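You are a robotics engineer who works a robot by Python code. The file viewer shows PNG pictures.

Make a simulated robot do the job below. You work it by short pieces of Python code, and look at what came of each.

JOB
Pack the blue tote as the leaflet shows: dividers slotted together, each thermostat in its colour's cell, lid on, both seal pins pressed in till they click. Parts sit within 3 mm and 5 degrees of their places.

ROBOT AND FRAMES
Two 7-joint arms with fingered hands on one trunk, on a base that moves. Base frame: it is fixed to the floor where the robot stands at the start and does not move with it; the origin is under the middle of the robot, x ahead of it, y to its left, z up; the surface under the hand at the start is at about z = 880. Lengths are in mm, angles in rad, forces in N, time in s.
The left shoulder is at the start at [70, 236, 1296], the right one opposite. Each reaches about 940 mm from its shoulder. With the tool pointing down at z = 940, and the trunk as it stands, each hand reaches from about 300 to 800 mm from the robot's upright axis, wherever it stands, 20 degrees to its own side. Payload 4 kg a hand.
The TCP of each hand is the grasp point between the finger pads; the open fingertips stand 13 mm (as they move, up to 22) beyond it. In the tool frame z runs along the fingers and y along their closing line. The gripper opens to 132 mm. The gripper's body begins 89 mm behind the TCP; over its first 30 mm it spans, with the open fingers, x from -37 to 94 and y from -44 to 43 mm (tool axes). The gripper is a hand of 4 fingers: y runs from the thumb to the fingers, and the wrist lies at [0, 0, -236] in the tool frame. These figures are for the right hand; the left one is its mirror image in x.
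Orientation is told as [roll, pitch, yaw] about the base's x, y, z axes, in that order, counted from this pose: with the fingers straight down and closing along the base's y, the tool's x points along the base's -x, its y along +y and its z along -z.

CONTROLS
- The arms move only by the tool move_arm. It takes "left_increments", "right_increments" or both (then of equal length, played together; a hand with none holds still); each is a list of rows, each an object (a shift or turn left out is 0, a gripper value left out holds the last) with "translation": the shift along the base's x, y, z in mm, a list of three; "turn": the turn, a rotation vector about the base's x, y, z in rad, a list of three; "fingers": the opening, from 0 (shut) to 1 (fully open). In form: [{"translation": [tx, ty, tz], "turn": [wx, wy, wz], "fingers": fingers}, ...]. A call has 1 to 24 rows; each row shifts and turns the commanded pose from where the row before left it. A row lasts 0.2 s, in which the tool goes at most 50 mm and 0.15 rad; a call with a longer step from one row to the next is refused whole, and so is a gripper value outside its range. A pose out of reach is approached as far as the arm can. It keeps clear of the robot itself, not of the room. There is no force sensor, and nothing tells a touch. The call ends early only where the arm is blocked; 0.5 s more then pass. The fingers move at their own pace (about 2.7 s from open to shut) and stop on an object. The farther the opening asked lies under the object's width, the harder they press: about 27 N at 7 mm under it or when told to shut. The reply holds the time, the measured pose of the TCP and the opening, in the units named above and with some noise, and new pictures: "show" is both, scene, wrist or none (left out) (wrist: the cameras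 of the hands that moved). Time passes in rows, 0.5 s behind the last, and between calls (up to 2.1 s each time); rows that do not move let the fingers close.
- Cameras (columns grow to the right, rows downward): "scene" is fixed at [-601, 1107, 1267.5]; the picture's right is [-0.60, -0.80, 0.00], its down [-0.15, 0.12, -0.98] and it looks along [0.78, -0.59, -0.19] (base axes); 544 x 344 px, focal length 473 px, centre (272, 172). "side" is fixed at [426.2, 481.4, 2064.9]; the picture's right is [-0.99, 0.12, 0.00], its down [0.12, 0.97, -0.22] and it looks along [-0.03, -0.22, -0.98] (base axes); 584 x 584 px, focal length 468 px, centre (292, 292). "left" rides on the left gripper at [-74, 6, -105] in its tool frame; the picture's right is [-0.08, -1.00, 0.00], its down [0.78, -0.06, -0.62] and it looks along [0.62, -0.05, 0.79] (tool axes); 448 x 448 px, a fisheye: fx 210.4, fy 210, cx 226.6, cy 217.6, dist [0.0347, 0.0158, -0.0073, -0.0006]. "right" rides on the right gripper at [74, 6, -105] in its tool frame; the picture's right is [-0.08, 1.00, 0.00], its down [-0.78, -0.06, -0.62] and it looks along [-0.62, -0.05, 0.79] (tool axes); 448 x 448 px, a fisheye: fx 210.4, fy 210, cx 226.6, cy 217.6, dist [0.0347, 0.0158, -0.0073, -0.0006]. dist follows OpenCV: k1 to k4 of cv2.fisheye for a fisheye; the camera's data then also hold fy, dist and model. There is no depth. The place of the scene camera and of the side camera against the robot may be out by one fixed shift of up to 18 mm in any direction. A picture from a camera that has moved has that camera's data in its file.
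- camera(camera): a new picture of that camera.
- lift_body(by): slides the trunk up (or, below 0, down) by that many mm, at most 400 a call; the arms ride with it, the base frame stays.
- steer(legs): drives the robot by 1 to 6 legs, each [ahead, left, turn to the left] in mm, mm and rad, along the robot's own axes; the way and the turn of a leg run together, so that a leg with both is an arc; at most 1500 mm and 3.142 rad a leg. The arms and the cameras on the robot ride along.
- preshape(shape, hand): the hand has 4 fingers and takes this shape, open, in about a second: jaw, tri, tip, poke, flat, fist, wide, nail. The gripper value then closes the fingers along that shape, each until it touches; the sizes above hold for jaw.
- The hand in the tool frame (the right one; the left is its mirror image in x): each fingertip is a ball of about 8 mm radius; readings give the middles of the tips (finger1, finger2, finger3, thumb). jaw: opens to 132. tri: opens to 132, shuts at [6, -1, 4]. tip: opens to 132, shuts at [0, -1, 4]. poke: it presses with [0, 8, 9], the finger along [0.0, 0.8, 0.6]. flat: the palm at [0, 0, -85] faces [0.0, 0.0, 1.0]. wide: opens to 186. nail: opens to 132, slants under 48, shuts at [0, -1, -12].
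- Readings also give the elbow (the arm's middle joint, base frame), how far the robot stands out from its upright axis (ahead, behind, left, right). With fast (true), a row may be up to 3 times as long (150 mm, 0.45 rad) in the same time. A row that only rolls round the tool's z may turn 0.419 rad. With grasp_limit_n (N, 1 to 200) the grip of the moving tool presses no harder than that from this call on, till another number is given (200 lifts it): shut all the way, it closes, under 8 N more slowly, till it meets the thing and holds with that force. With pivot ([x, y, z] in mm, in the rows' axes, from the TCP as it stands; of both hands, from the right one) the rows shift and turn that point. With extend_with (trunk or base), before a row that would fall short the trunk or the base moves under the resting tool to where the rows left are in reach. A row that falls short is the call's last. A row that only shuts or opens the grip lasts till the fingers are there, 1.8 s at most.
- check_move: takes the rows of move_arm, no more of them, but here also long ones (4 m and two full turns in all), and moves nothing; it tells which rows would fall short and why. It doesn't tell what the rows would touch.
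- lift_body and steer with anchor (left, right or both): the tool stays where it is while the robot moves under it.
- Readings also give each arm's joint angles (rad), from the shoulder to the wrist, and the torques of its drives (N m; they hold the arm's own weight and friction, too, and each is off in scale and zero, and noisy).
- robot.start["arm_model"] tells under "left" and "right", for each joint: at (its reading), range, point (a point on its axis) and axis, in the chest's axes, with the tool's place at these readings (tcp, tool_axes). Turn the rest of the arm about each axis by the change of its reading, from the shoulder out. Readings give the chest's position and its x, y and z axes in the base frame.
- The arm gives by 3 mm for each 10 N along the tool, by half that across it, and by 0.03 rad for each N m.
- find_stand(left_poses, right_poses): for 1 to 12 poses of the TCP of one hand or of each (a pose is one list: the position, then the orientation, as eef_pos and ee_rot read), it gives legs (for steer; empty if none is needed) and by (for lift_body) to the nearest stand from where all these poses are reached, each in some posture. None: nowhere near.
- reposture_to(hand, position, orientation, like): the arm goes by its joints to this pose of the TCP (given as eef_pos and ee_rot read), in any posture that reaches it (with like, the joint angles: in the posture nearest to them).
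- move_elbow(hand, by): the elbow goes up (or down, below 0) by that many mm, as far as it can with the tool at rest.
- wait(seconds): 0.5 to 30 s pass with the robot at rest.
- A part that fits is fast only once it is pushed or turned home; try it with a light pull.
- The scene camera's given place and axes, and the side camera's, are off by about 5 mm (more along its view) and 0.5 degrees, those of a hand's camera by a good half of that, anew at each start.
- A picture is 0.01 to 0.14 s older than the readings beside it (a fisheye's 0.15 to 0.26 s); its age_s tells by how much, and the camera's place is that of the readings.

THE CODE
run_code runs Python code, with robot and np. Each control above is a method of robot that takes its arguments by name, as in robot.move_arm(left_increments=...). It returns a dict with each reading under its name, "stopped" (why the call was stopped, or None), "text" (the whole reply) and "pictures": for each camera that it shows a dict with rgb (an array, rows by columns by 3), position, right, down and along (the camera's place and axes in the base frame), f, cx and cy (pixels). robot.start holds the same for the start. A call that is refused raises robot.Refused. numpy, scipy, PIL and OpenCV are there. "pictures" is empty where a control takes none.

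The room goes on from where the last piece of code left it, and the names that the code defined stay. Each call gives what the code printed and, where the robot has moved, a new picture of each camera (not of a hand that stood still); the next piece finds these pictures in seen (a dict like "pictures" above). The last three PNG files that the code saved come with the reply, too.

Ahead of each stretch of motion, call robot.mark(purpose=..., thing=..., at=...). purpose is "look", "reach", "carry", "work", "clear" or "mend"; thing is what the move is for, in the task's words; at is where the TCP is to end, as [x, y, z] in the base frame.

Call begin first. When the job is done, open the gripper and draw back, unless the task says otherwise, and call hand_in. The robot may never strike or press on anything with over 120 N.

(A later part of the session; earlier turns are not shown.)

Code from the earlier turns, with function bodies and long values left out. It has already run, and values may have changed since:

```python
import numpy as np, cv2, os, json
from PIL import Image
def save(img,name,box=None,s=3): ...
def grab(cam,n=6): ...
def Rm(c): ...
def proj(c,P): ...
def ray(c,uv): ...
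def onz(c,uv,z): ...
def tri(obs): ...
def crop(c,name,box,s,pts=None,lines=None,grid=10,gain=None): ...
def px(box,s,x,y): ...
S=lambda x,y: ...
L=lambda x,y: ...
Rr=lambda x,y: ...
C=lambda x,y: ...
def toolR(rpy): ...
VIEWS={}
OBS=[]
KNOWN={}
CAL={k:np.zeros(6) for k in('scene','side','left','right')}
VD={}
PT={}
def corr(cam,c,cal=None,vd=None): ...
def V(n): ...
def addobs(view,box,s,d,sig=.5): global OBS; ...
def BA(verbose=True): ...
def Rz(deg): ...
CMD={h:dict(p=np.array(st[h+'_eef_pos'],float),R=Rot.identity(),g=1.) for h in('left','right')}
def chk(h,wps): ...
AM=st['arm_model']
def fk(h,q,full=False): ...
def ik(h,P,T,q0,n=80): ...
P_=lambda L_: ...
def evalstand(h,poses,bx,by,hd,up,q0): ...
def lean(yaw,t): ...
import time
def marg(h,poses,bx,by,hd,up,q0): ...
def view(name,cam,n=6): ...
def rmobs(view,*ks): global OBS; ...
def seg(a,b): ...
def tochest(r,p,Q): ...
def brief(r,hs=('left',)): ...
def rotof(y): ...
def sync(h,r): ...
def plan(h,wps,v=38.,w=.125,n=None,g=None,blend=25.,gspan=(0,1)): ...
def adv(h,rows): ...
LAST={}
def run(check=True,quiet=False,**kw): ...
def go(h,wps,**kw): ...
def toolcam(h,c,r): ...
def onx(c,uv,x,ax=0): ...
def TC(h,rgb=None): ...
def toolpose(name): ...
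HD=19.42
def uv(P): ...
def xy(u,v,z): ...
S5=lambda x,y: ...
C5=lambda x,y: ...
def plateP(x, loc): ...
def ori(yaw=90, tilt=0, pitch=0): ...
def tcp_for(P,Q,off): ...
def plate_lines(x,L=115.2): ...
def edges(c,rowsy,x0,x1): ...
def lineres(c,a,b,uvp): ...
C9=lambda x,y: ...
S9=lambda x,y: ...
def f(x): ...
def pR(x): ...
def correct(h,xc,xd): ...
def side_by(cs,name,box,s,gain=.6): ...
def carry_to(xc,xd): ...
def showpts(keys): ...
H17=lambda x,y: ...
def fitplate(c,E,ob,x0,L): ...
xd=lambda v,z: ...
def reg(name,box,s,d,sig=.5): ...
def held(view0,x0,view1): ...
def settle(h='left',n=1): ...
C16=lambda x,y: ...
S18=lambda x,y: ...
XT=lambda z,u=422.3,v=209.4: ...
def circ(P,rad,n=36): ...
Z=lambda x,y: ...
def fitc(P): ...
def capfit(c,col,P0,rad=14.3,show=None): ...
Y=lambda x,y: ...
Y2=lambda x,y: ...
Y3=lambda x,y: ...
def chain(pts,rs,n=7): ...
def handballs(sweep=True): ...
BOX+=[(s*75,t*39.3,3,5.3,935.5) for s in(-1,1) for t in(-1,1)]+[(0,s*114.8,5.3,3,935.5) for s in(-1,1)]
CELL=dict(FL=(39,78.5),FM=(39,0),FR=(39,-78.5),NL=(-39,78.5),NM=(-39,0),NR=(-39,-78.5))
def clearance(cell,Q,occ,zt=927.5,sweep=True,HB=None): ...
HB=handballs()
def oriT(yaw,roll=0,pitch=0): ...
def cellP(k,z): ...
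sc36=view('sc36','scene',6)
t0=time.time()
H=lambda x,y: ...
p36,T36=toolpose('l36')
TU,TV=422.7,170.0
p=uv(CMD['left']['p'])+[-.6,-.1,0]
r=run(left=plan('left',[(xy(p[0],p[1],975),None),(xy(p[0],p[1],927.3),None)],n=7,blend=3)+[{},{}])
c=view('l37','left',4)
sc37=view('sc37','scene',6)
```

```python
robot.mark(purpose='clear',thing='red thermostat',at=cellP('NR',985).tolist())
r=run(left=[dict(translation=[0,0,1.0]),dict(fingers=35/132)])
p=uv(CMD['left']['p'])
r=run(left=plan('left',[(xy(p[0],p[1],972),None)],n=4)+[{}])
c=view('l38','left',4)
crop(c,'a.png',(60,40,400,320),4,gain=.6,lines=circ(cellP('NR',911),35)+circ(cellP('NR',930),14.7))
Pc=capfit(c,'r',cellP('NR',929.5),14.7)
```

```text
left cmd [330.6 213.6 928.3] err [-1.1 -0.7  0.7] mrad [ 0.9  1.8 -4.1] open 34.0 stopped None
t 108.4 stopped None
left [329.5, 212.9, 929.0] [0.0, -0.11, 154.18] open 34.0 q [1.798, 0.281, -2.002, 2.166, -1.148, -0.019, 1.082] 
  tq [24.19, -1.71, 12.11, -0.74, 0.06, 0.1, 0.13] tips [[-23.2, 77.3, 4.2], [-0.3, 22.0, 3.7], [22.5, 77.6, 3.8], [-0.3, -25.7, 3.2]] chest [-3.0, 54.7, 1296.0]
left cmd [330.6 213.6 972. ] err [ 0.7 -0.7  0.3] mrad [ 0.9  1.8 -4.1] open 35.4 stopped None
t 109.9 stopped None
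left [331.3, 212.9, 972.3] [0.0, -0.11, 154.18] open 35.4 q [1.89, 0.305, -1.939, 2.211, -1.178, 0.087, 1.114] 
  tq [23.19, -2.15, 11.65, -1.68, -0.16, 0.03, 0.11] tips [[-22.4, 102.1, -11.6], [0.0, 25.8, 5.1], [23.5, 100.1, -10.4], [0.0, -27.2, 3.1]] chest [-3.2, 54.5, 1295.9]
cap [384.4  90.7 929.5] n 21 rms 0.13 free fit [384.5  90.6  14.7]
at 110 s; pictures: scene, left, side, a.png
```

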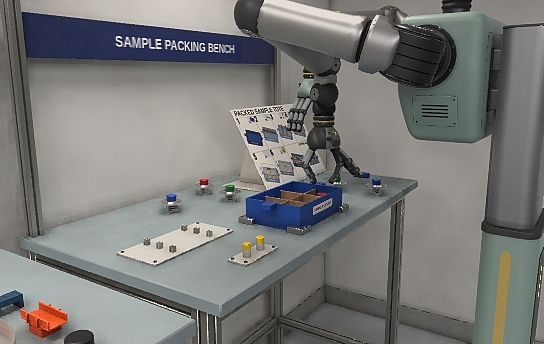

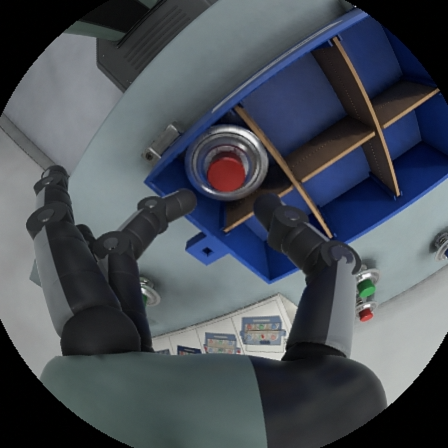

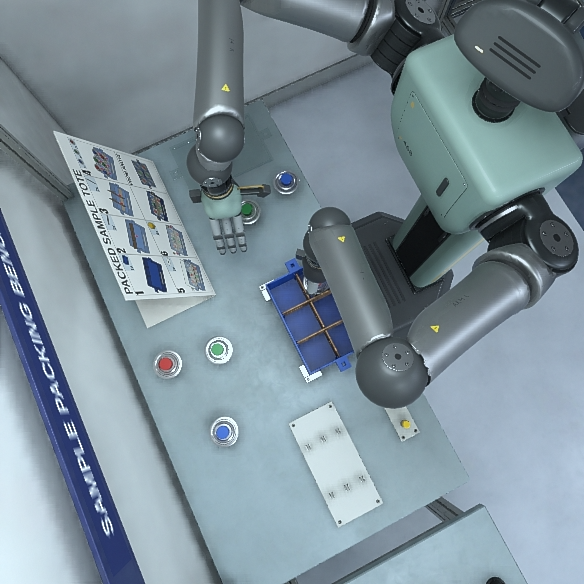

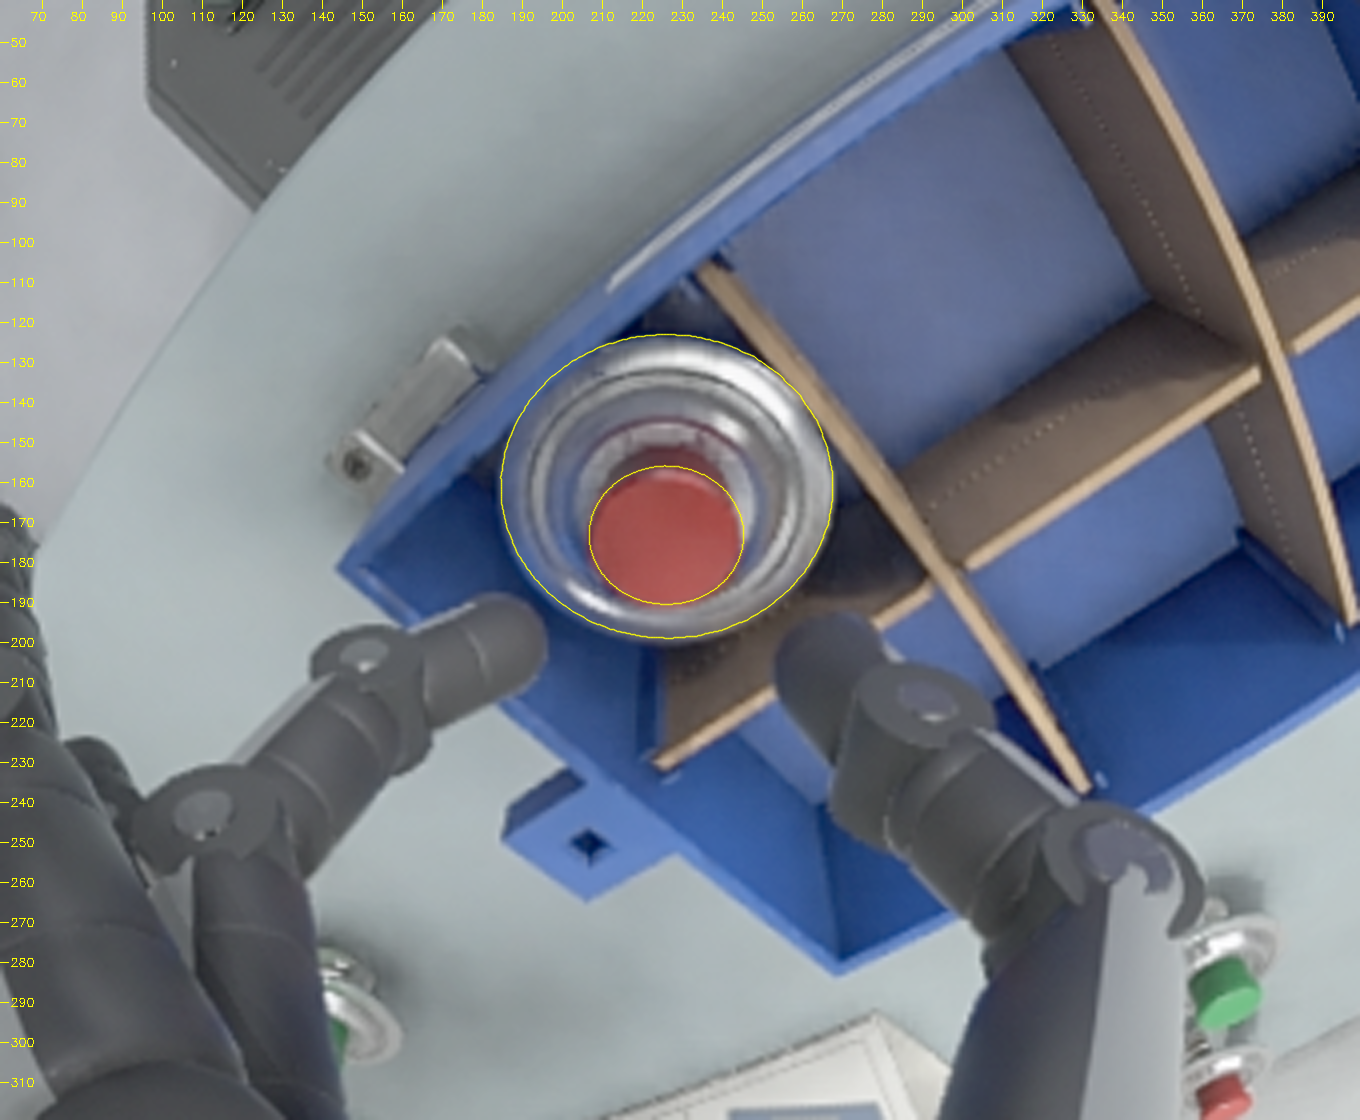

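```python
print(CMD)
print({k:np.round(uv(v),1) for k,v in PT.items()})
```

```text
{'left': {'p': array([330.6, 213.6, 972. ]), 'R': Rotation.from_matrix(array([[-0.9, -0.4, -0. ],
                            [ 0.4, -0.9,  0. ],
                            [-0. , -0. ,  1. ]])), 'g': 0.26515151515151514}, 'right': {'p': array([ 512. ,   91.1, 1098. ]), 'R': Rotation.from_matrix(array([[ 1., -0.,  0.],
                            [ 0.,  1., -0.],
                            [-0.,  0.,  1.]])), 'g': 1.0}}
{'toteFL': array([503.9, 290.6, 946.8]), 'toteFR': array([503.5,  49.6, 947.4]), 'toteNR': array([341.8,  49.1, 947.1]), 'toteNL': array([341.9, 290.2, 947.5]), 'holeL': array([422.6, 304.9, 947.2]), 'holeR': array([422.9,  35.1, 946.9]), 'clFL': array([511.5, 298.2, 898.7]), 'clFR': array([511.6,  41.1, 898.3]), 'blueL': array([744.3, 317.8, 927.1]), 'redN': array([643.5, 262.4, 927.2]), 'greenL': array([675.8, 137.4, 927.2]), 'greenR': array([ 458.5, -156.7,  926.8]), 'blueR': array([ 331.2, -185.2,  927.1]), 'pinA': array([353. , 444.1, 914.7]), 'pinB': array([353.3, 493.9, 915. ]), 'longL': array([582. , 613.7, 935.6]), 'rkFR': array([592.1, 379.4, 887.9]), 'rkNR': array([492.3, 379.3, 887.9]), 'rkFL': array([592.1, 618.4, 887.8]), 'ppFL': array([369.7, 520.9, 887.9]), 'ppFR': array([369.6, 417. , 887.9]), 'ppNR': array([335.9, 417.3, 887.7]), 'rkNL': array([492.6, 618.3, 887.8]), 'ppNL': array([335.9, 520.7, 887.8]), 'midL': array([542.1, 575.1, 935.8]), 'nearL': array([502.2, 574.9, 936.1]), 'redF': array([801.2, 113.7, 927.1]), 'ltip0': array([ 602.8,  345.9, 1142.3]), 'ltip1': array([ 581.1,  353.5, 1142.2]), 'ltip2': array([ 559.2,  361.1, 1141.9]), 'ltip3': array([ 530.9,  212.1, 1143.4]), 'rtip2': array([ 562. ,  -23. , 1092.9]), 'rtip1': array([ 540.3,  -15.3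, 1092.9]), 'rtip0': array([ 518.6,   -7.6, 1092.9]), 'rtip3': array([ 490.3, -157. , 1094. ]), 'longR': array([582.2, 383.7, 935.6]), 'midR': array([542.4, 422.2, 935.6]), 'nearR': array([502.1, 422.2, 935.7]), 'clNL': array([335.1, 297.1, 904.6]), 'gNLa': array([347.8, 213.2, 933.9]), 'gNLb': array([349.1, 204.8, 936.2]), 'gFLa': array([496.9, 213.4, 935.3]), 'gFLb': array([496.9, 205. , 935.3]), 'gFRa': array([496.8, 134.6, 935.5]), 'gFRb': array([497. , 126.2, 935.4]), 'bNLa': array([351.8, 212.4, 887.6]), 'bNLb': array([350.6, 206. , 884. ]), 'bFLa': array([494.2, 212.4, 886.6]), 'bFLb': array([494.8, 206. , 884.2]), 'bFRa': array([494.2, 133.7, 886.9]), 'bFRb': array([494.1, 127.1, 886.9]), 'xR': array([422.6, 130.6, 934.3]), 'xL': array([421.8, 209.7, 934.9])}
at 110 s; pictures: none, as the robot has not moved
```

```python
print(CELL, BOX)
print(HB.shape)
c=view('sd2','side'); Image.fromarray(cv2.resize(c['rgb'],None,fx=2,fy=2,interpolation=cv2.INTER_CUBIC)).save('a.png')
c=view('sc2','scene'); Image.fromarray(cv2.resize(c['rgb'],None,fx=2,fy=2,interpolation=cv2.INTER_CUBIC)).save('b.png')
c=view('r2','right'); Image.fromarray(cv2.resize(c['rgb'],None,fx=2,fy=2,interpolation=cv2.INTER_CUBIC)).save('c.png')
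print(list(VIEWS))
```

```text
{'FL': (39, 78.5), 'FM': (39, 0), 'FR': (39, -78.5), 'NL': (-39, 78.5), 'NM': (-39, 0), 'NR': (-39, -78.5)} [(0, -119.3, 81, 1.5, 947), (0, 119.3, 81, 1.5, 947), (-79.5, 0, 1.5, 120.8, 947), (79.5, 0, 1.5, 120.8, 947), (0, -135, 14, 14.5, 947), (0, 135, 14, 14.5, 947), (0, 0, 1.5, 117, 935), (0, -39.3, 78, 1.5, 935), (0, 39.3, 78, 1.5, 935), (-75, -39.3, 3, 5.3, 935.5), (-75, 39.3, 3, 5.3, 935.5), (75, -39.3, 3, 5.3, 935.5), (75, 39.3, 3, 5.3, 935.5), (0, -114.8, 5.3, 3, 935.5), (0, 114.8, 5.3, 3, 935.5)]
(196, 4)
['sc', 'sd', 'l0', 'r0', 'l1', 'sd1', 'l2', 'l3', 'l5', 'sc5', 'sd5', 'sc6', 'sc7', 'sd7', 'sc8', 'sd8', 'l9', 'sc9', 'sd9', 'l10', 'sc10', 'sd10', 'sc11', 'sc12', 'sd12', 'sc13', 'l14', 'sd14', 'sc14', 'sc16', 'l17', 'sc17', 'sd17', 'l18', 'sc18', 'l19', 'sc19', 'sd19', 'l20', 'sc20', 'sd20', 'l21', 'sc21', 'sd21', 'sc22', 'sc23', 'sd25', 'sc25', 'sc26', 'l27', 'sc27', 'sd27', 'l28', 'sc28', 'sd28', 'sc29', 'sc30', 'l31', 'sd31', 'sc31', 'sc32', 'sc34', 'sc35', 'l36', 'sc36', 'sd36', 'l37', 'sc37', 'l38', 'sd2', 'sc2', 'r2']
at 110 s; pictures: a.png, b.png, c.png
```

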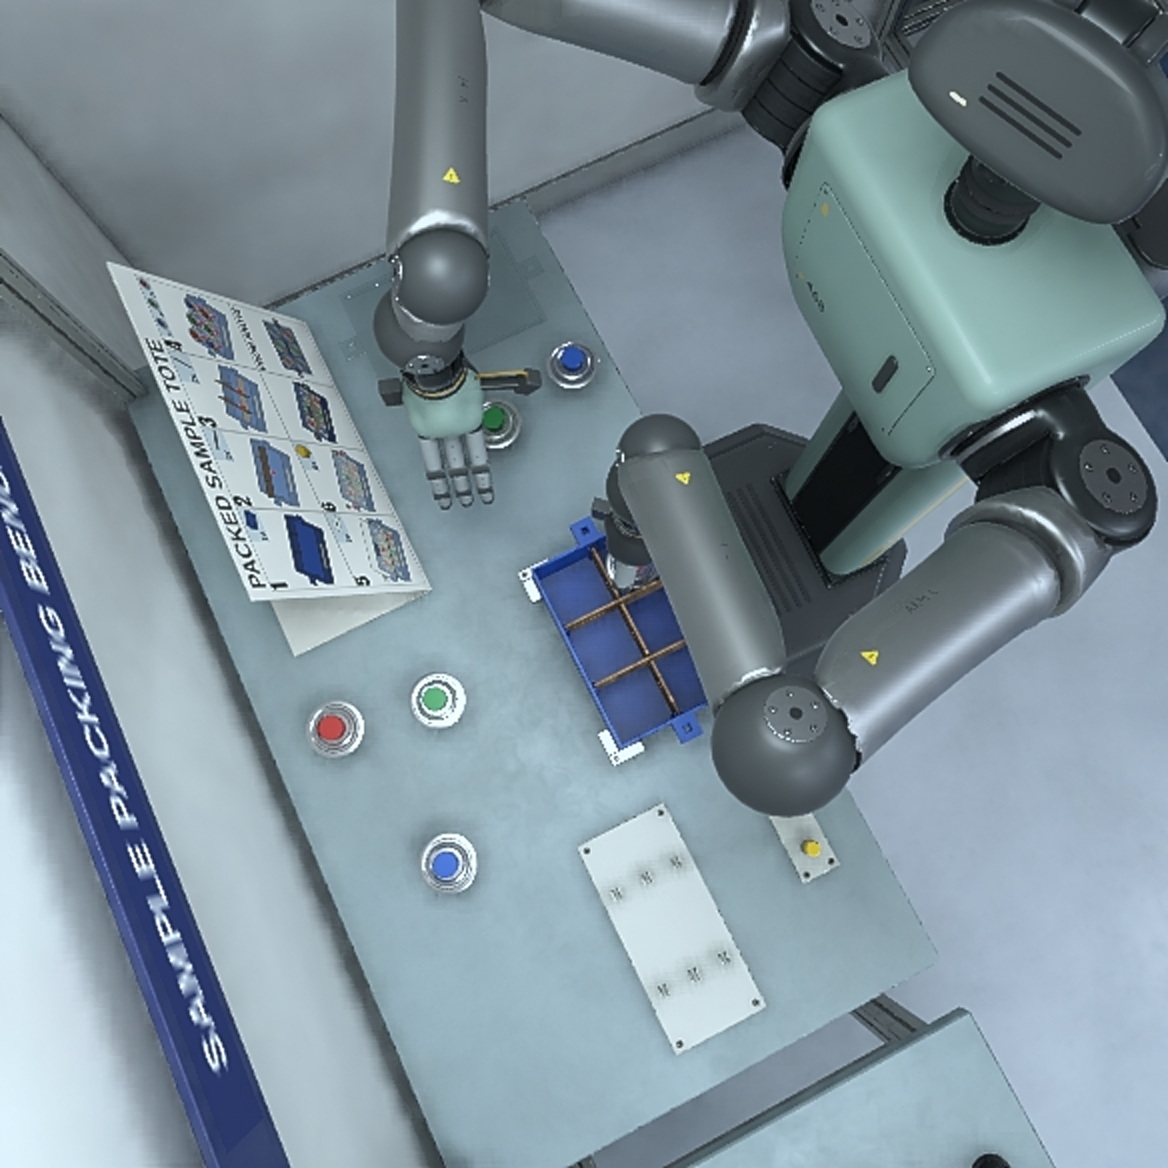

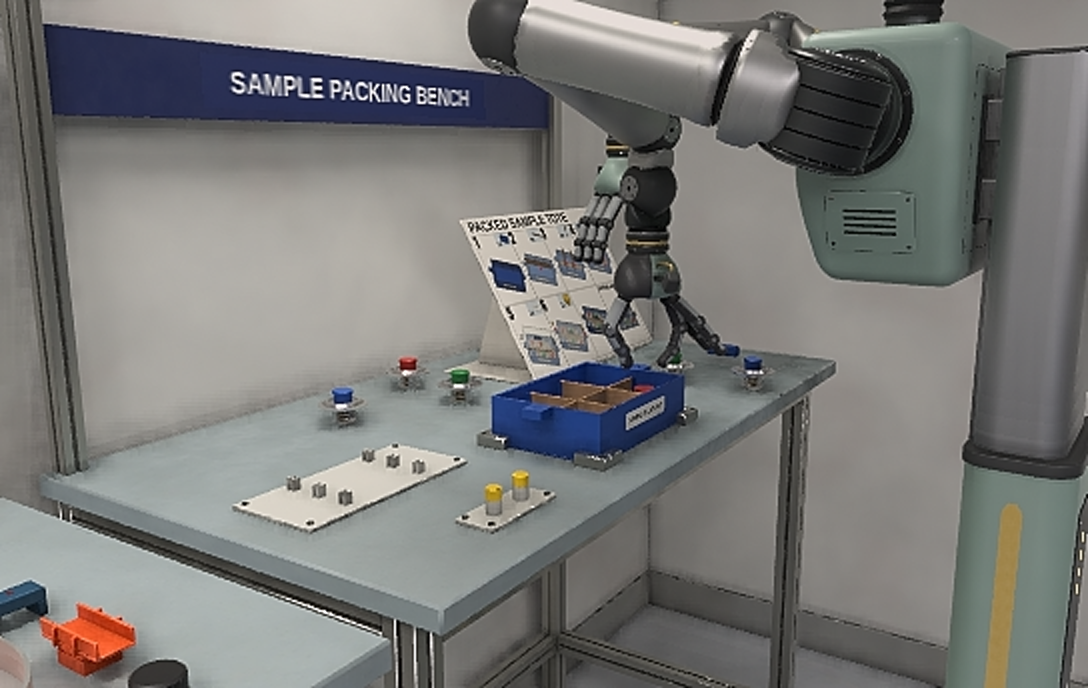

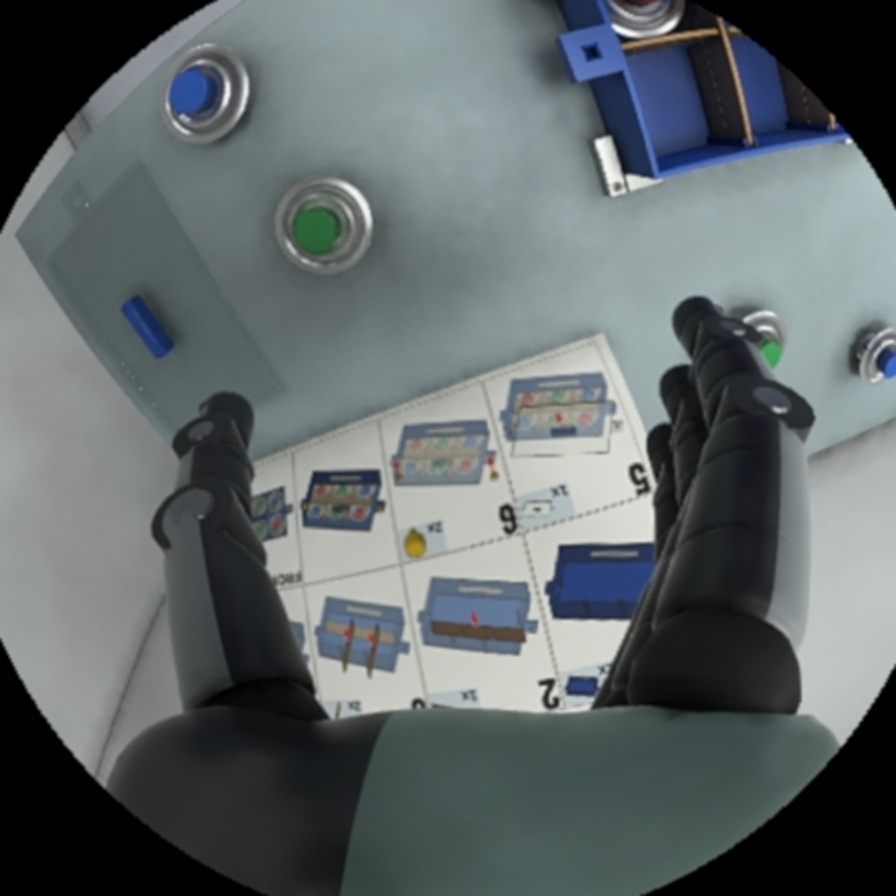

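```python
c=view('r2','right',12)
crop(c,'a.png',(0,60,170,240),6,pts=[PT['blueR'],PT['greenR']],grid=20)
crop(c,'b.png',(260,0,448,120),6,pts=[PT[k] for k in('holeR','toteFR','xR','clFR','gFRa','gFRb','gFLa')],grid=20)
im=c['rgb'][160:360,110:340][::-1,::-1]
Image.fromarray(cv2.resize(np.ascontiguousarray(im),None,fx=5,fy=5,interpolation=cv2.INTER_CUBIC)).save('c.png')
```

```text
at 110 s; pictures: a.png, b.png, c.png
```

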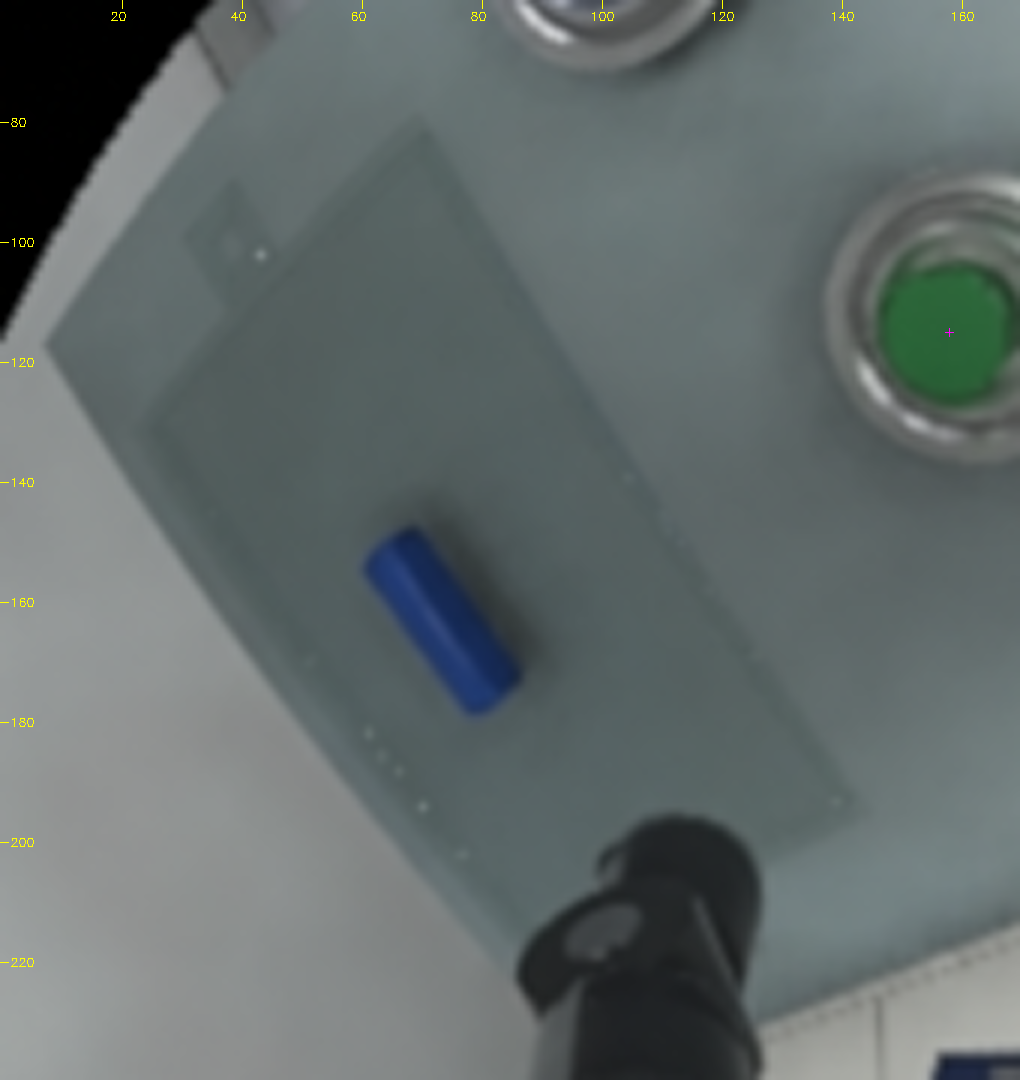

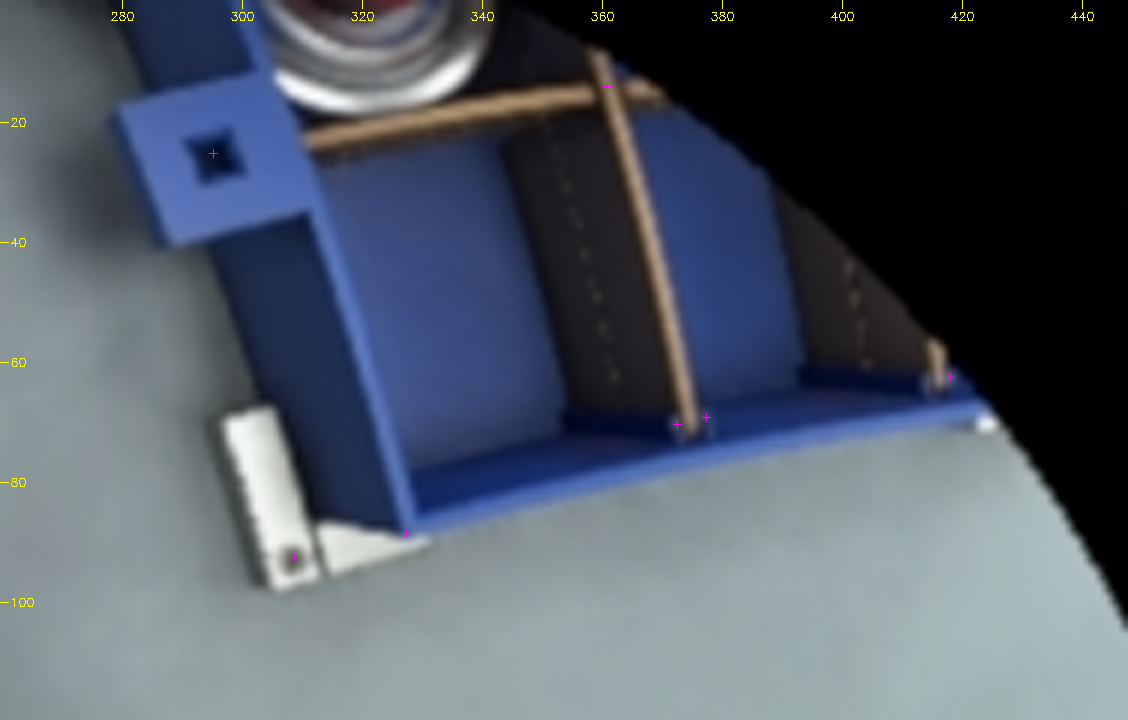

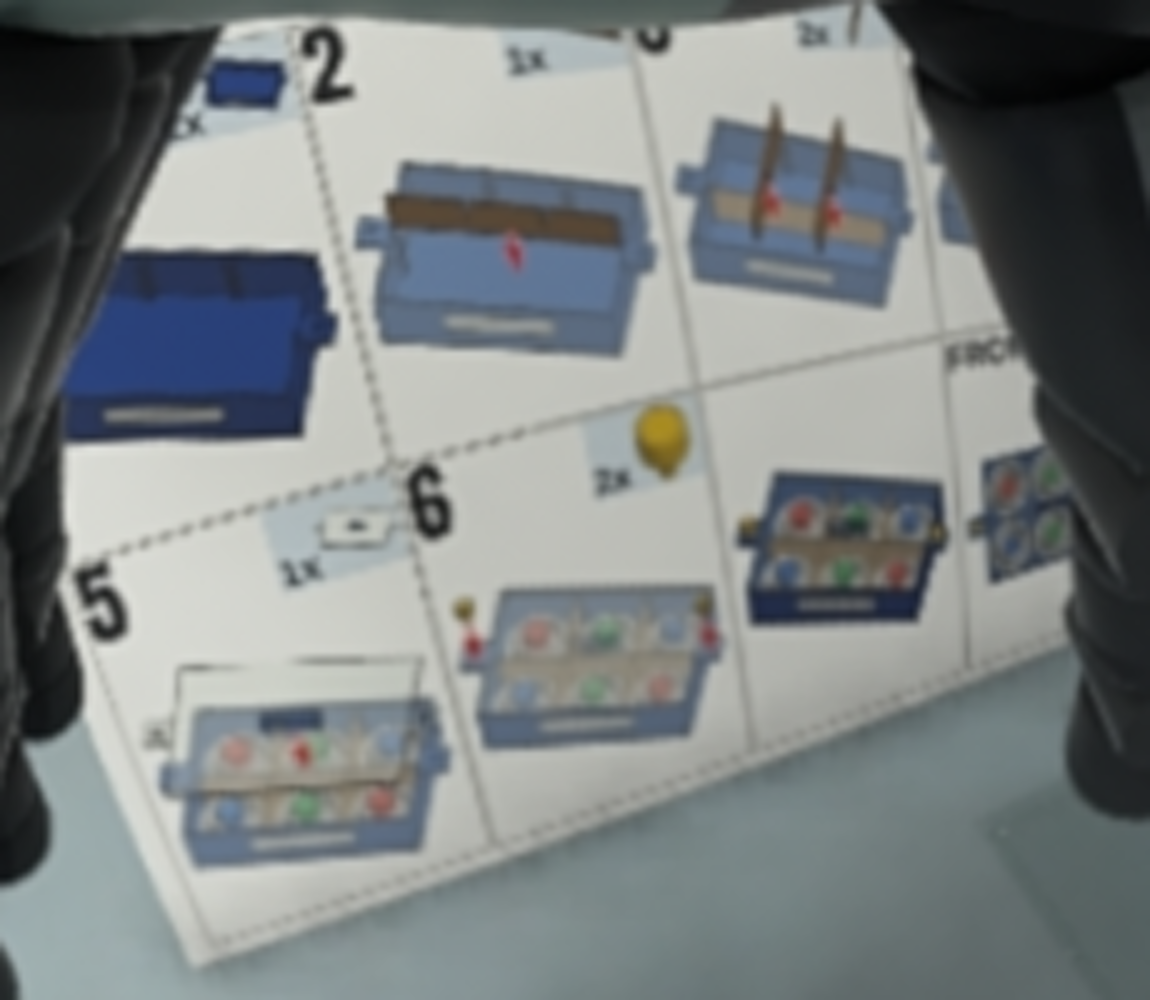

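```python
c=V('r2')
addobs('r2',(260,0,448,120),6,{'holeR':(214.5,157),'toteFR':(407,534),'clFR':(292,559),'xR':(609,92)})
for k,col in(('greenR','g'),('blueR','b')): 
    P=capfit(c,col,PT[k],14.7)
    OBS=[o for o in OBS if not(o[0]=='r2' and o[1]==k)]; OBS.append(('r2',k,proj(c,P),.5))
BA(False); print(CAL, VD['r2'], uv(PT['greenR']),uv(PT['blueR']))
def ortho(c,u0,u1,v0,v1,z,s=4,gain=None):
    from scipy.ndimage import map_coordinates
    U,Vv=np.meshgrid(np.arange(u1,u0,-1/s),np.arange(v1,v0,-1/s),indexing='ij')
    ca,sa=np.cos(np.radians(HD)),np.sin(np.radians(HD))
    P=np.stack([ca*U-sa*Vv,sa*U+ca*Vv,np.full(U.shape,z)],-1).reshape(-1,3)
    w=proj(c,P).reshape(*U.shape,2).astype(np.float32)
    im=cv2.remap(np.ascontiguousarray(c['rgb']),w[...,0],w[...,1],cv2.INTER_CUBIC)
    if gain: 
        f=im.astype(float); m=cv2.GaussianBlur(f,(0,0),25*s/2); im=np.clip(128+(f-m)*gain,0,255).astype(np.uint8)
    im=np.ascontiguousarray(im); g=20 if s<6 else 10
    for u in range(int(np.ceil(u0/g))*g,int(u1),g):
        y=int((u1-u)*s); cv2.line(im,(0,y),(8,y),(255,255,0),1); cv2.putText(im,str(u),(10,y+4),0,.4,(255,255,0),1)
    for v in range(int(np.ceil(v0/g))*g,int(v1),g):
        x=int((v1-v)*s); cv2.line(im,(x,0),(x,8),(255,255,0),1); cv2.putText(im,str(v),(x-14,20),0,.4,(255,255,0),1)
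    return im
ims=[ortho(V(n),260,640,-450,-200,890,2.5,5) for n in('r2','r0','sd2')]
Image.fromarray(np.hstack(ims)).save('a.png')
ims=[ortho(V(n),260,640,-450,-200,890,2.5,5) for n in('sd','l31','l9')]
Image.fromarray(np.hstack(ims)).save('b.png')
```

```text
cap [ 458.7 -158.   926.8] n 21 rms 0.71 free fit [ 458.4 -155.2   17.1]
cap [ 330.6 -186.   927.1] n 21 rms 0.13 free fit [ 330.7 -185.8   14.9]
{'scene': array([ 1.4, 10.4, -1. , -7.8,  8.5,  4.6]), 'side': array([ 3.7,  2.5,  8.5, -7.1, -2. ,  4.1]), 'left': array([ 1.3,  0.1,  3.6,  1. , -0.5, -4.9]), 'right': array([ 0.8,  0.3,  6.5, -0.9,  3.3, -0.6])} [-0.1  0.  -0.2  0.3  0.3  0.6] [ 458.5 -157.2  926.8] [ 331.  -185.6  927.1]
at 110 s; pictures: a.png, b.png
```

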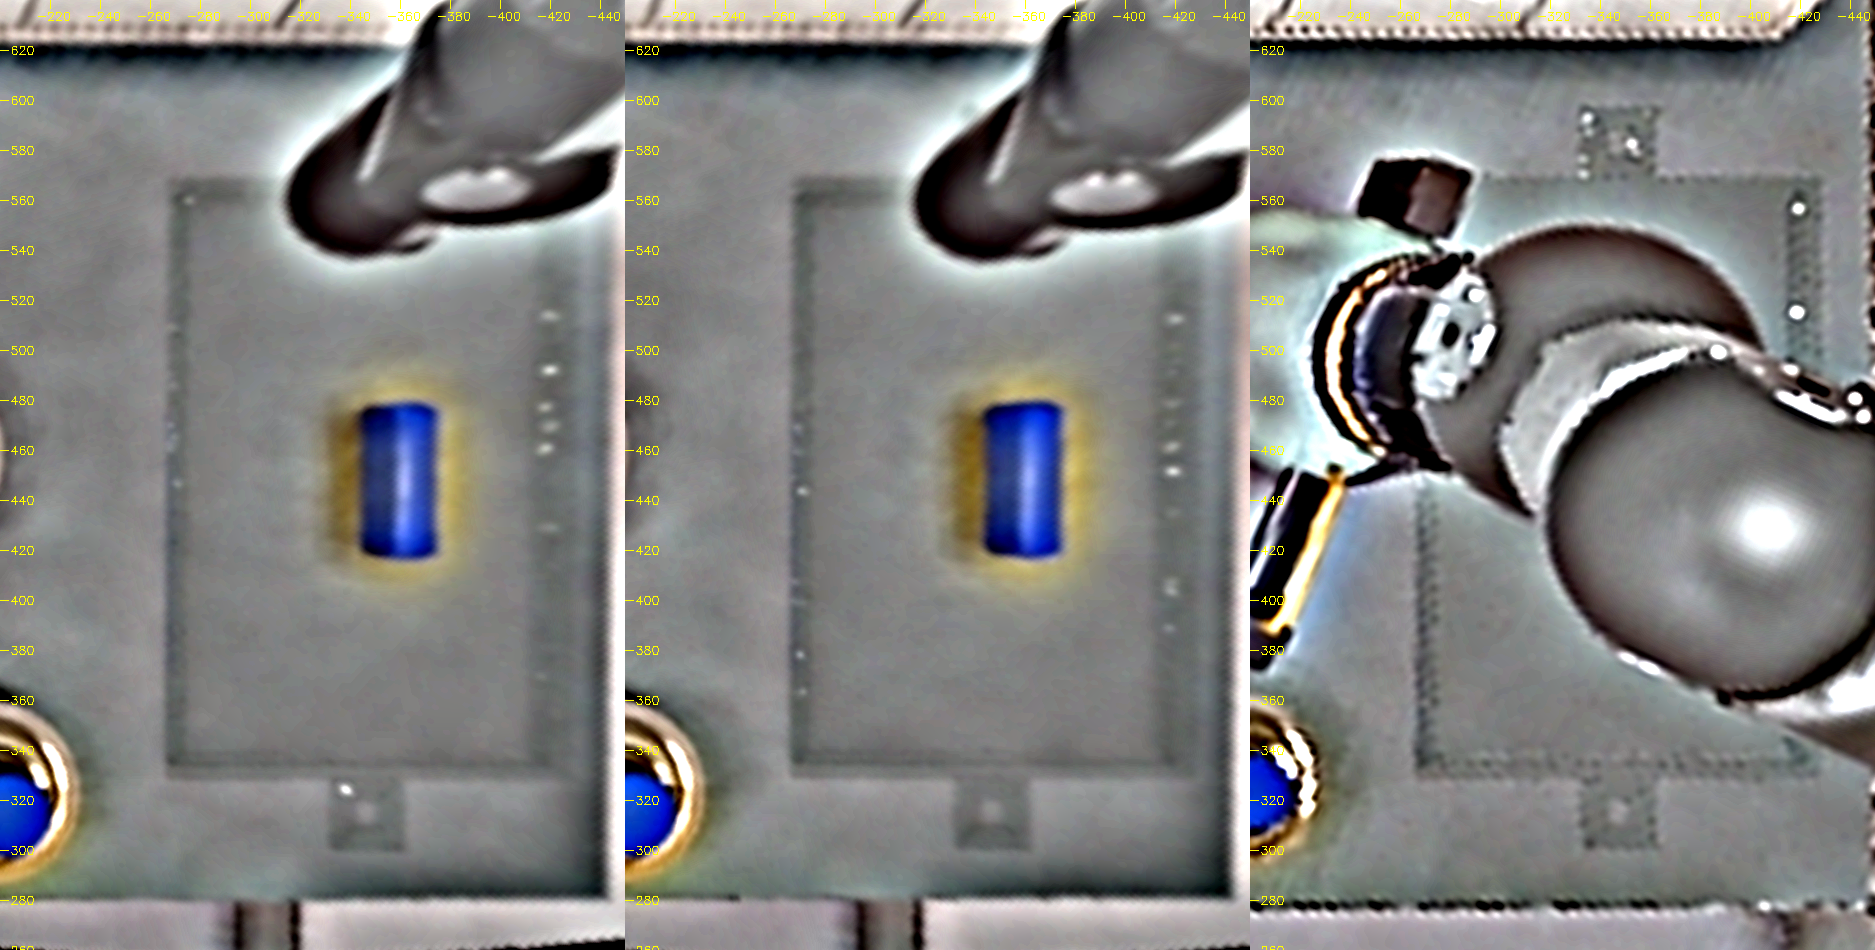

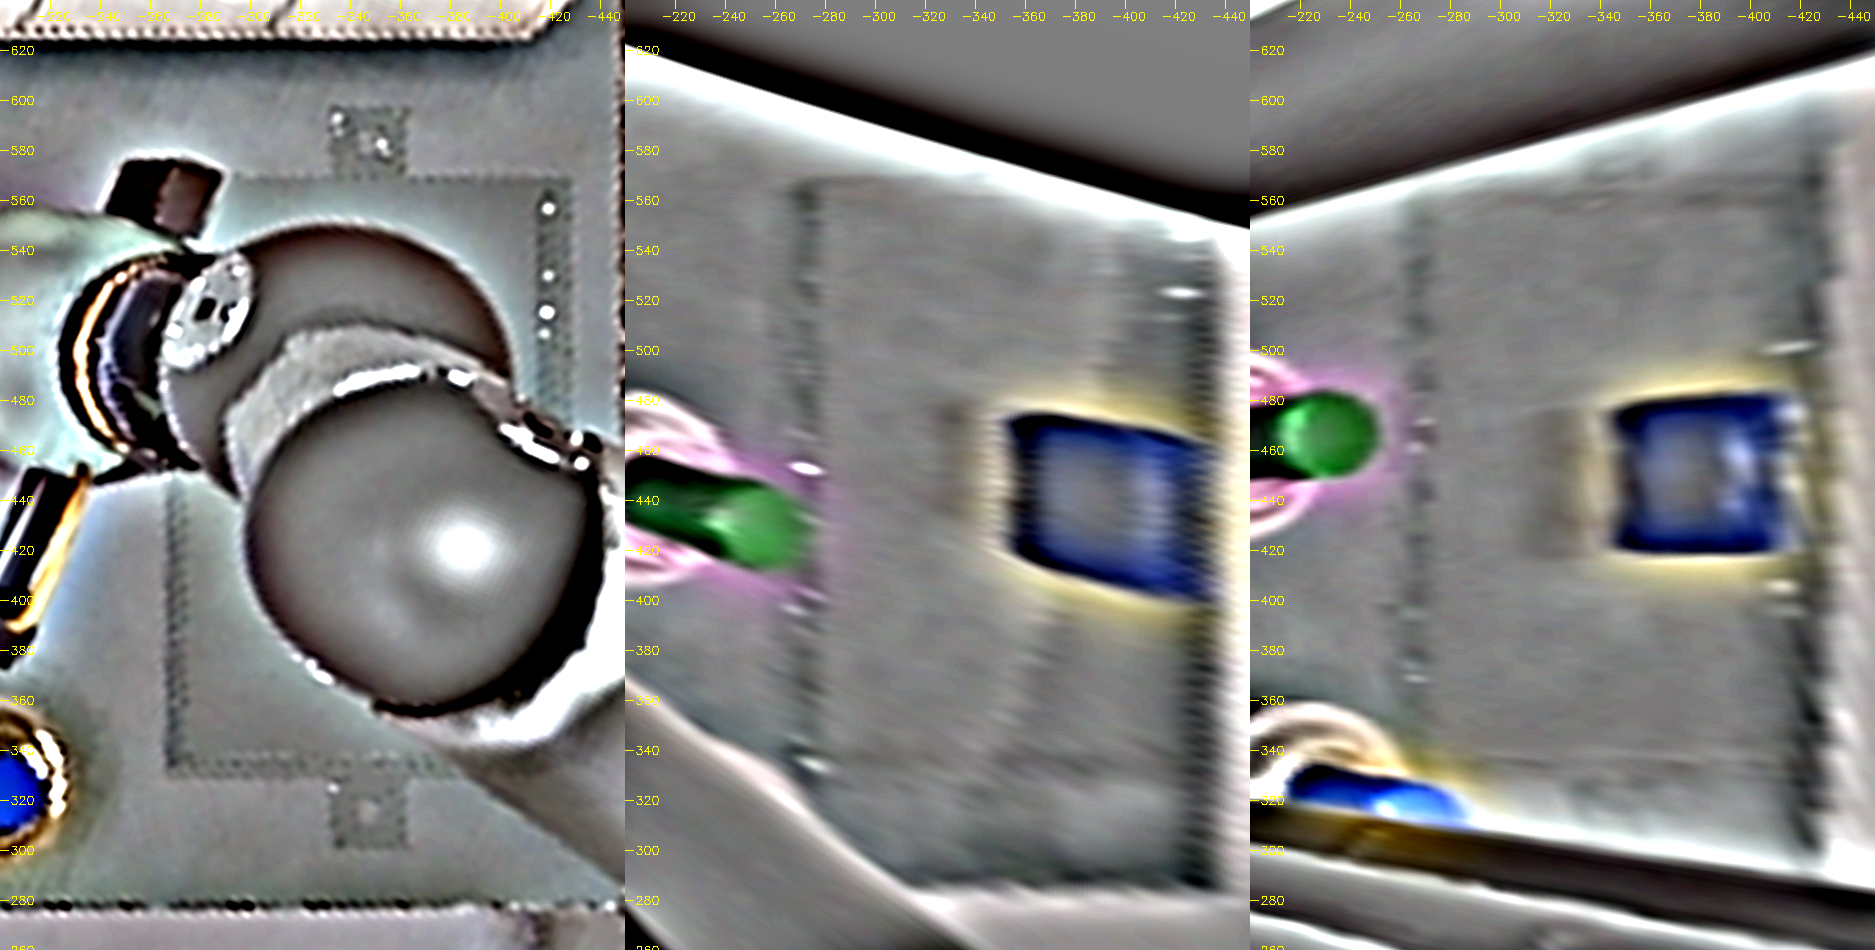

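```python
for cell,occ,ys in(('FM',['NR'],range(20,45,2)),('NM',['NR','FM'],range(-44,-19,2))):
    for roll in(0,2,3,4,5):
        print(cell,roll,[(y,round(float(clearance(cell,oriT(y,roll),occ,HB=HB)),1)) for y in ys])
r=LAST['r']; print(r['text'])
qL=r['left_joint angles']; qR=r['right_joint angles']
B0=(-7.8,55.7,np.degrees(.303),0)
def up(P,z): return np.array([P[0],P[1],z])
evalstand('left',[('gL hov',up(PT['greenL'],1003),oriT(30,3)),('gL',up(PT['greenL'],924),oriT(30,3)),('FM',cellP('FM',1003),oriT(30,3)),('FM',cellP('FM',927),oriT(30,3))],*B0,qL)
evalstand('right',[('gR hov',up(PT['greenR'],1003),oriT(-30,3)),('gR',up(PT['greenR'],924),oriT(-30,3)),('NM',cellP('NM',1003),oriT(-30,3)),('NM',cellP('NM',927),oriT(-30,3)),('bR',up(PT['blueR'],1003),ori(-135)),('bR',up(PT['blueR'],924),ori(-135)),('FR',cellP('FR',1003),ori(-135)),('FR',cellP('FR',927),ori(-135))],*B0,qR)
print(AM['right']['range'],AM['left']['range'])
```

```text
FM 0 [(20, -2.9), (22, -2.5), (24, -2.1), (26, -1.7), (28, -1.3), (30, -0.9), (32, -3.4), (34, -5.0), (36, -8.2), (38, -7.6), (40, -8.5), (42, -9.3), (44, -9.2)]
FM 2 [(20, -1.9), (22, -1.6), (24, -1.1), (26, -0.7), (28, -0.2), (30, 0.3), (32, -0.8), (34, -3.5), (36, -4.9), (38, -7.4), (40, -8.7), (42, -9.2), (44, -9.1)]
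FM 3 [(20, -1.6), (22, -1.2), (24, -0.8), (26, -0.3), (28, 0.2), (30, 0.7), (32, 0.1), (34, -2.2), (36, -4.3), (38, -7.0), (40, -7.3), (42, -9.1), (44, -9.2)]
FM 4 [(20, -1.9), (22, -1.5), (24, -1.2), (26, -0.7), (28, -0.3), (30, 0.2), (32, 0.8), (34, -0.8), (36, -3.6), (38, -5.6), (40, -6.3), (42, -9.0), (44, -9.2)]
FM 5 [(20, -2.4), (22, -2.1), (24, -1.7), (26, -1.2), (28, -0.8), (30, -0.2), (32, 0.3), (34, -0.1), (36, -2.5), (38, -4.1), (40, -6.2), (42, -8.5), (44, -9.3)]
NM 0 [(-44, -9.2), (-42, -9.3), (-40, -8.5), (-38, -7.6), (-36, -8.2), (-34, -5.0), (-32, -3.4), (-30, -0.9), (-28, -1.3), (-26, -1.7), (-24, -2.1), (-22, -2.5), (-20, -2.9)]
NM 2 [(-44, -9.1), (-42, -9.2), (-40, -8.7), (-38, -7.4), (-36, -4.9), (-34, -3.5), (-32, -0.8), (-30, 0.3), (-28, -0.2), (-26, -0.7), (-24, -1.1), (-22, -1.6), (-20, -1.9)]
NM 3 [(-44, -9.2), (-42, -9.1), (-40, -7.3), (-38, -7.0), (-36, -4.3), (-34, -2.2), (-32, 0.1), (-30, 0.7), (-28, 0.2), (-26, -0.3), (-24, -0.8), (-22, -1.2), (-20, -1.6)]
NM 4 [(-44, -9.2), (-42, -9.0), (-40, -6.3), (-38, -5.6), (-36, -3.6), (-34, -0.8), (-32, 0.8), (-30, 0.2), (-28, -0.3), (-26, -0.7), (-24, -1.2), (-22, -1.5), (-20, -1.9)]
NM 5 [(-44, -9.3), (-42, -8.5), (-40, -6.2), (-38, -4.1), (-36, -2.5), (-34, -0.1), (-32, 0.3), (-30, -0.2), (-28, -0.8), (-26, -1.2), (-24, -1.7), (-22, -2.1), (-20, -2.4)]
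clock: 109.9
left_eef_pos: [331.3, 212.9, 972.3]
left_ee_rot: [0.0, -0.002, 2.691]
left_opening: 35.4
left_shape: tip
left_fingertips: [[-22.4, 102.1, -11.6], [0.0, 25.8, 5.1], [23.5, 100.1, -10.4], [0.0, -27.2, 3.1]]
left_joint angles: [1.89, 0.305, -1.939, 2.211, -1.178, 0.087, 1.114]
left_joint torques: [23.19, -2.15, 11.65, -1.68, -0.16, 0.03, 0.11]
left_elbow: [278.8, 471.6, 1395.4]
right_eef_pos: [514.5, 89.2, 1098.6]
right_ee_rot: [0.002, 0.002, 0.007]
right_opening: 131.9
right_shape: jaw
right_fingertips: [[22.5, 74.4, 4.4], [-0.2, 74.2, 4.9], [-22.4, 74.1, 4.1], [0.2, -74.7, 4.0]]
right_joint angles: [2.033, 0.483, -1.829, 1.817, -1.435, 0.384, 1.602]
right_joint torques: [16.83, -0.18, 7.39, -1.75, -0.17, 0.03, -0.11]
right_elbow: [446.2, -189.6, 1430.0]
left joints allow a turn about the tool's z of: [4.189, -1.92]
trunk travel left (down, up): [-776.0, 164.0]
robot x, y, heading: [-7.8, 55.7, 0.303]
stands out: [564.0, 288.0, 387.0, 441.0]
chest position: [-3.2, 54.5, 1295.9]
chest axes: [[0.9544, 0.2986, -0.0037], [-0.2986, 0.9544, 0.0003], [0.0036, 0.0008, 1.0]]
l gL hov 0 0.27 [1.87, 0.03, -2.3, 0.96, -1.19, 0.65, -1.65] [404.0, 218.0, 85.0]
l gL 0 0.3 [1.7, 0.02, -2.24, 0.87, -1.17, 0.52, -1.69] [413.0, 215.0, 27.0]
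l FM 0 0.37 [2.09, 0.44, -2.16, 2.06, -1.1, 0.29, -1.05] [356.0, 357.0, 149.0]
l FM 0 0.38 [1.89, 0.43, -2.16, 1.99, -1.09, 0.11, -1.09] [381.0, 354.0, 86.0]
r gR hov 0 0.34 [2.08, 0.72, -2.15, 2.13, -1.13, 0.19, 1.83] [318.0, -447.0, 121.0]
r gR 0 0.37 [1.84, 0.72, -2.13, 2.06, -1.1, 0.0, 1.77] [339.0, -447.0, 60.0]
r NM 0 0.23 [2.0, -0.17, -1.89, 1.82, -1.05, 0.28, 2.5] [376.0, -151.0, 134.0]
r NM 0 0.21 [1.79, -0.19, -1.94, 1.75, -1.09, 0.1, 2.43] [395.0, -142.0, 63.0]
r bR 270 0.0 [2.07, 0.92, -2.05, 2.51, -1.29, 0.11, 3.0] [276.0, -498.0, 99.0]
r bR 241 0.0 [1.71, 0.93, -1.98, 2.45, -1.31, -0.17, 3.0] [296.0, -500.0, 20.0]
r FR 355 0.0 [1.58, 0.05, -1.5, 1.69, -1.47, -0.06, 3.0] [414.0, -225.0, 7.0]
r FR 330 0.0 [1.36, 0.04, -1.47, 1.61, -1.47, -0.29, 3.0] [407.0, -221.0, -70.0]
[[-1.15192, 2.96706], [-0.40143, 2.56563], [-2.56563, 2.56563], [0.03491, 2.51327], [-1.46608, 1.46608], [-2.00713, 2.00713], [-3.00197, 3.00197]] [[-1.15192, 2.96706], [-0.40143, 2.56563], [-2.56563, 2.56563], [0.03491, 2.51327], [-1.46608, 1.46608], [-2.00713, 2.00713], [-3.00197, 3.00197]]
at 110 s; pictures: none, as the robot has not moved
```

```python
for occ in(['NR'],['NR','FM'],['NR','FM','NM']):
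    out=[]
    for y in range(-90,270,3):
        cl,ro=max((clearance('FR',oriT(y,ro),occ,HB=HB),ro) for ro in(0,3))
        if cl>-2.5: out.append((y,ro,round(float(cl),1)))
    print(occ,out)
for occ in(['NR'],['NR','FM'],['NR','FM','FR']):
    out=[]
    for y in range(-90,270,3):
        cl,ro=max((clearance('NM',oriT(y,ro),occ,HB=HB),ro) for ro in(0,3))
        if cl>-2.5: out.append((y,ro,round(float(cl),1)))
    print('NM',occ,out)
evalstand('right',[('gR hov',up(PT['greenR'],1003),oriT(90,3)),('gR hov',up(PT['greenR'],1003),oriT(210,3)),('gR',up(PT['greenR'],924),oriT(210,3)),('NM',cellP('NM',1003),oriT(210,3)),('NM',cellP('NM',927),oriT(210,3)),('bR',up(PT['blueR'],1003),ori(-135)),('bR',up(PT['blueR'],924),ori(-135)),('FR',cellP('FR',1003),ori(-135)),('FR',cellP('FR',927),ori(-135))],*B0,qR)
```

```text
['NR'] [(-60, 3, -2.3), (-30, 0, -1.4), (-27, 0, -2.3), (27, 0, -2.3), (30, 0, -1.4), (210, 3, -2.0), (213, 3, -1.0), (216, 3, 0.1), (219, 3, 1.4), (222, 3, 2.7), (225, 3, 3.7), (228, 3, 2.4), (231, 3, 1.1), (234, 3, -0.2), (237, 3, -1.3), (240, 3, -2.3)]
['NR', 'FM'] [(-60, 3, -2.3), (210, 3, -2.0), (213, 3, -1.0), (216, 3, 0.1), (219, 3, 1.4), (222, 3, 2.7), (225, 3, 3.7), (228, 3, 2.4), (231, 3, 1.1), (234, 3, -0.2), (237, 3, -1.3), (240, 3, -2.3)]
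['NR', 'FM', 'NM'] [(-60, 3, -2.3), (210, 3, -2.0), (213, 3, -1.0), (216, 3, 0.1), (219, 3, 1.4), (222, 3, 2.7), (225, 3, 3.7), (228, 3, 2.4), (231, 3, 1.1), (234, 3, -0.2), (237, 3, -1.3), (240, 3, -2.3)]
NM ['NR'] [(-60, 0, -1.7), (-33, 3, -1.1), (-30, 3, 0.7), (-27, 3, -0.1), (-24, 3, -0.8), (-21, 3, -1.4), (24, 3, -0.8), (27, 3, -0.1), (30, 3, 0.4), (60, 3, -2.3), (120, 3, -2.3), (213, 3, -1.1), (240, 0, -1.7)]
NM ['NR', 'FM'] [(-33, 3, -1.1), (-30, 3, 0.7), (-27, 3, -0.1), (-24, 3, -0.8), (-21, 3, -1.4), (24, 3, -0.8), (27, 3, -0.1), (30, 3, 0.4), (60, 3, -2.3), (120, 3, -2.3), (213, 3, -1.1)]
NM ['NR', 'FM', 'FR'] [(-33, 3, -1.1), (-30, 3, 0.7), (-27, 3, -0.1), (-24, 3, -0.8), (-21, 3, -1.4), (24, 3, -0.8), (27, 3, -0.1), (30, 3, 0.4), (60, 3, -2.3), (120, 3, -2.3), (213, 3, -1.1)]
r gR hov 0 0.33 [2.09, 0.63, -2.19, 2.05, -1.14, 0.29, -0.27] [330.0, -423.0, 132.0]
r gR hov 0 0.33 [2.12, 0.61, -2.2, 2.12, -1.14, 0.2, -2.29] [330.0, -417.0, 140.0]
r gR 0 0.35 [1.88, 0.61, -2.18, 2.05, -1.12, 0.01, -2.33] [356.0, -417.0, 76.0]
r NM 0 0.14 [2.06, -0.26, -1.92, 1.75, -1.07, 0.38, -1.69] [361.0, -121.0, 145.0]
r NM 0 0.12 [1.83, -0.28, -1.97, 1.68, -1.13, 0.19, -1.75] [383.0, -113.0, 71.0]
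r bR 26 0.0 [2.18, 0.88, -2.19, 2.51, -1.19, 0.11, -2.39] [273.0, -490.0, 124.0]
r bR 0 0.05 [1.88, 0.87, -2.19, 2.46, -1.17, -0.16, -2.47] [304.0, -487.0, 57.0]
r FR 0 0.38 [2.04, -0.02, -2.04, 1.76, -1.02, 0.38, -2.19] [381.0, -203.0, 145.0]
r FR 0 0.36 [1.85, -0.04, -2.08, 1.69, -1.03, 0.22, -2.24] [403.0, -197.0, 81.0]
at 110 s; pictures: none, as the robot has not moved
```

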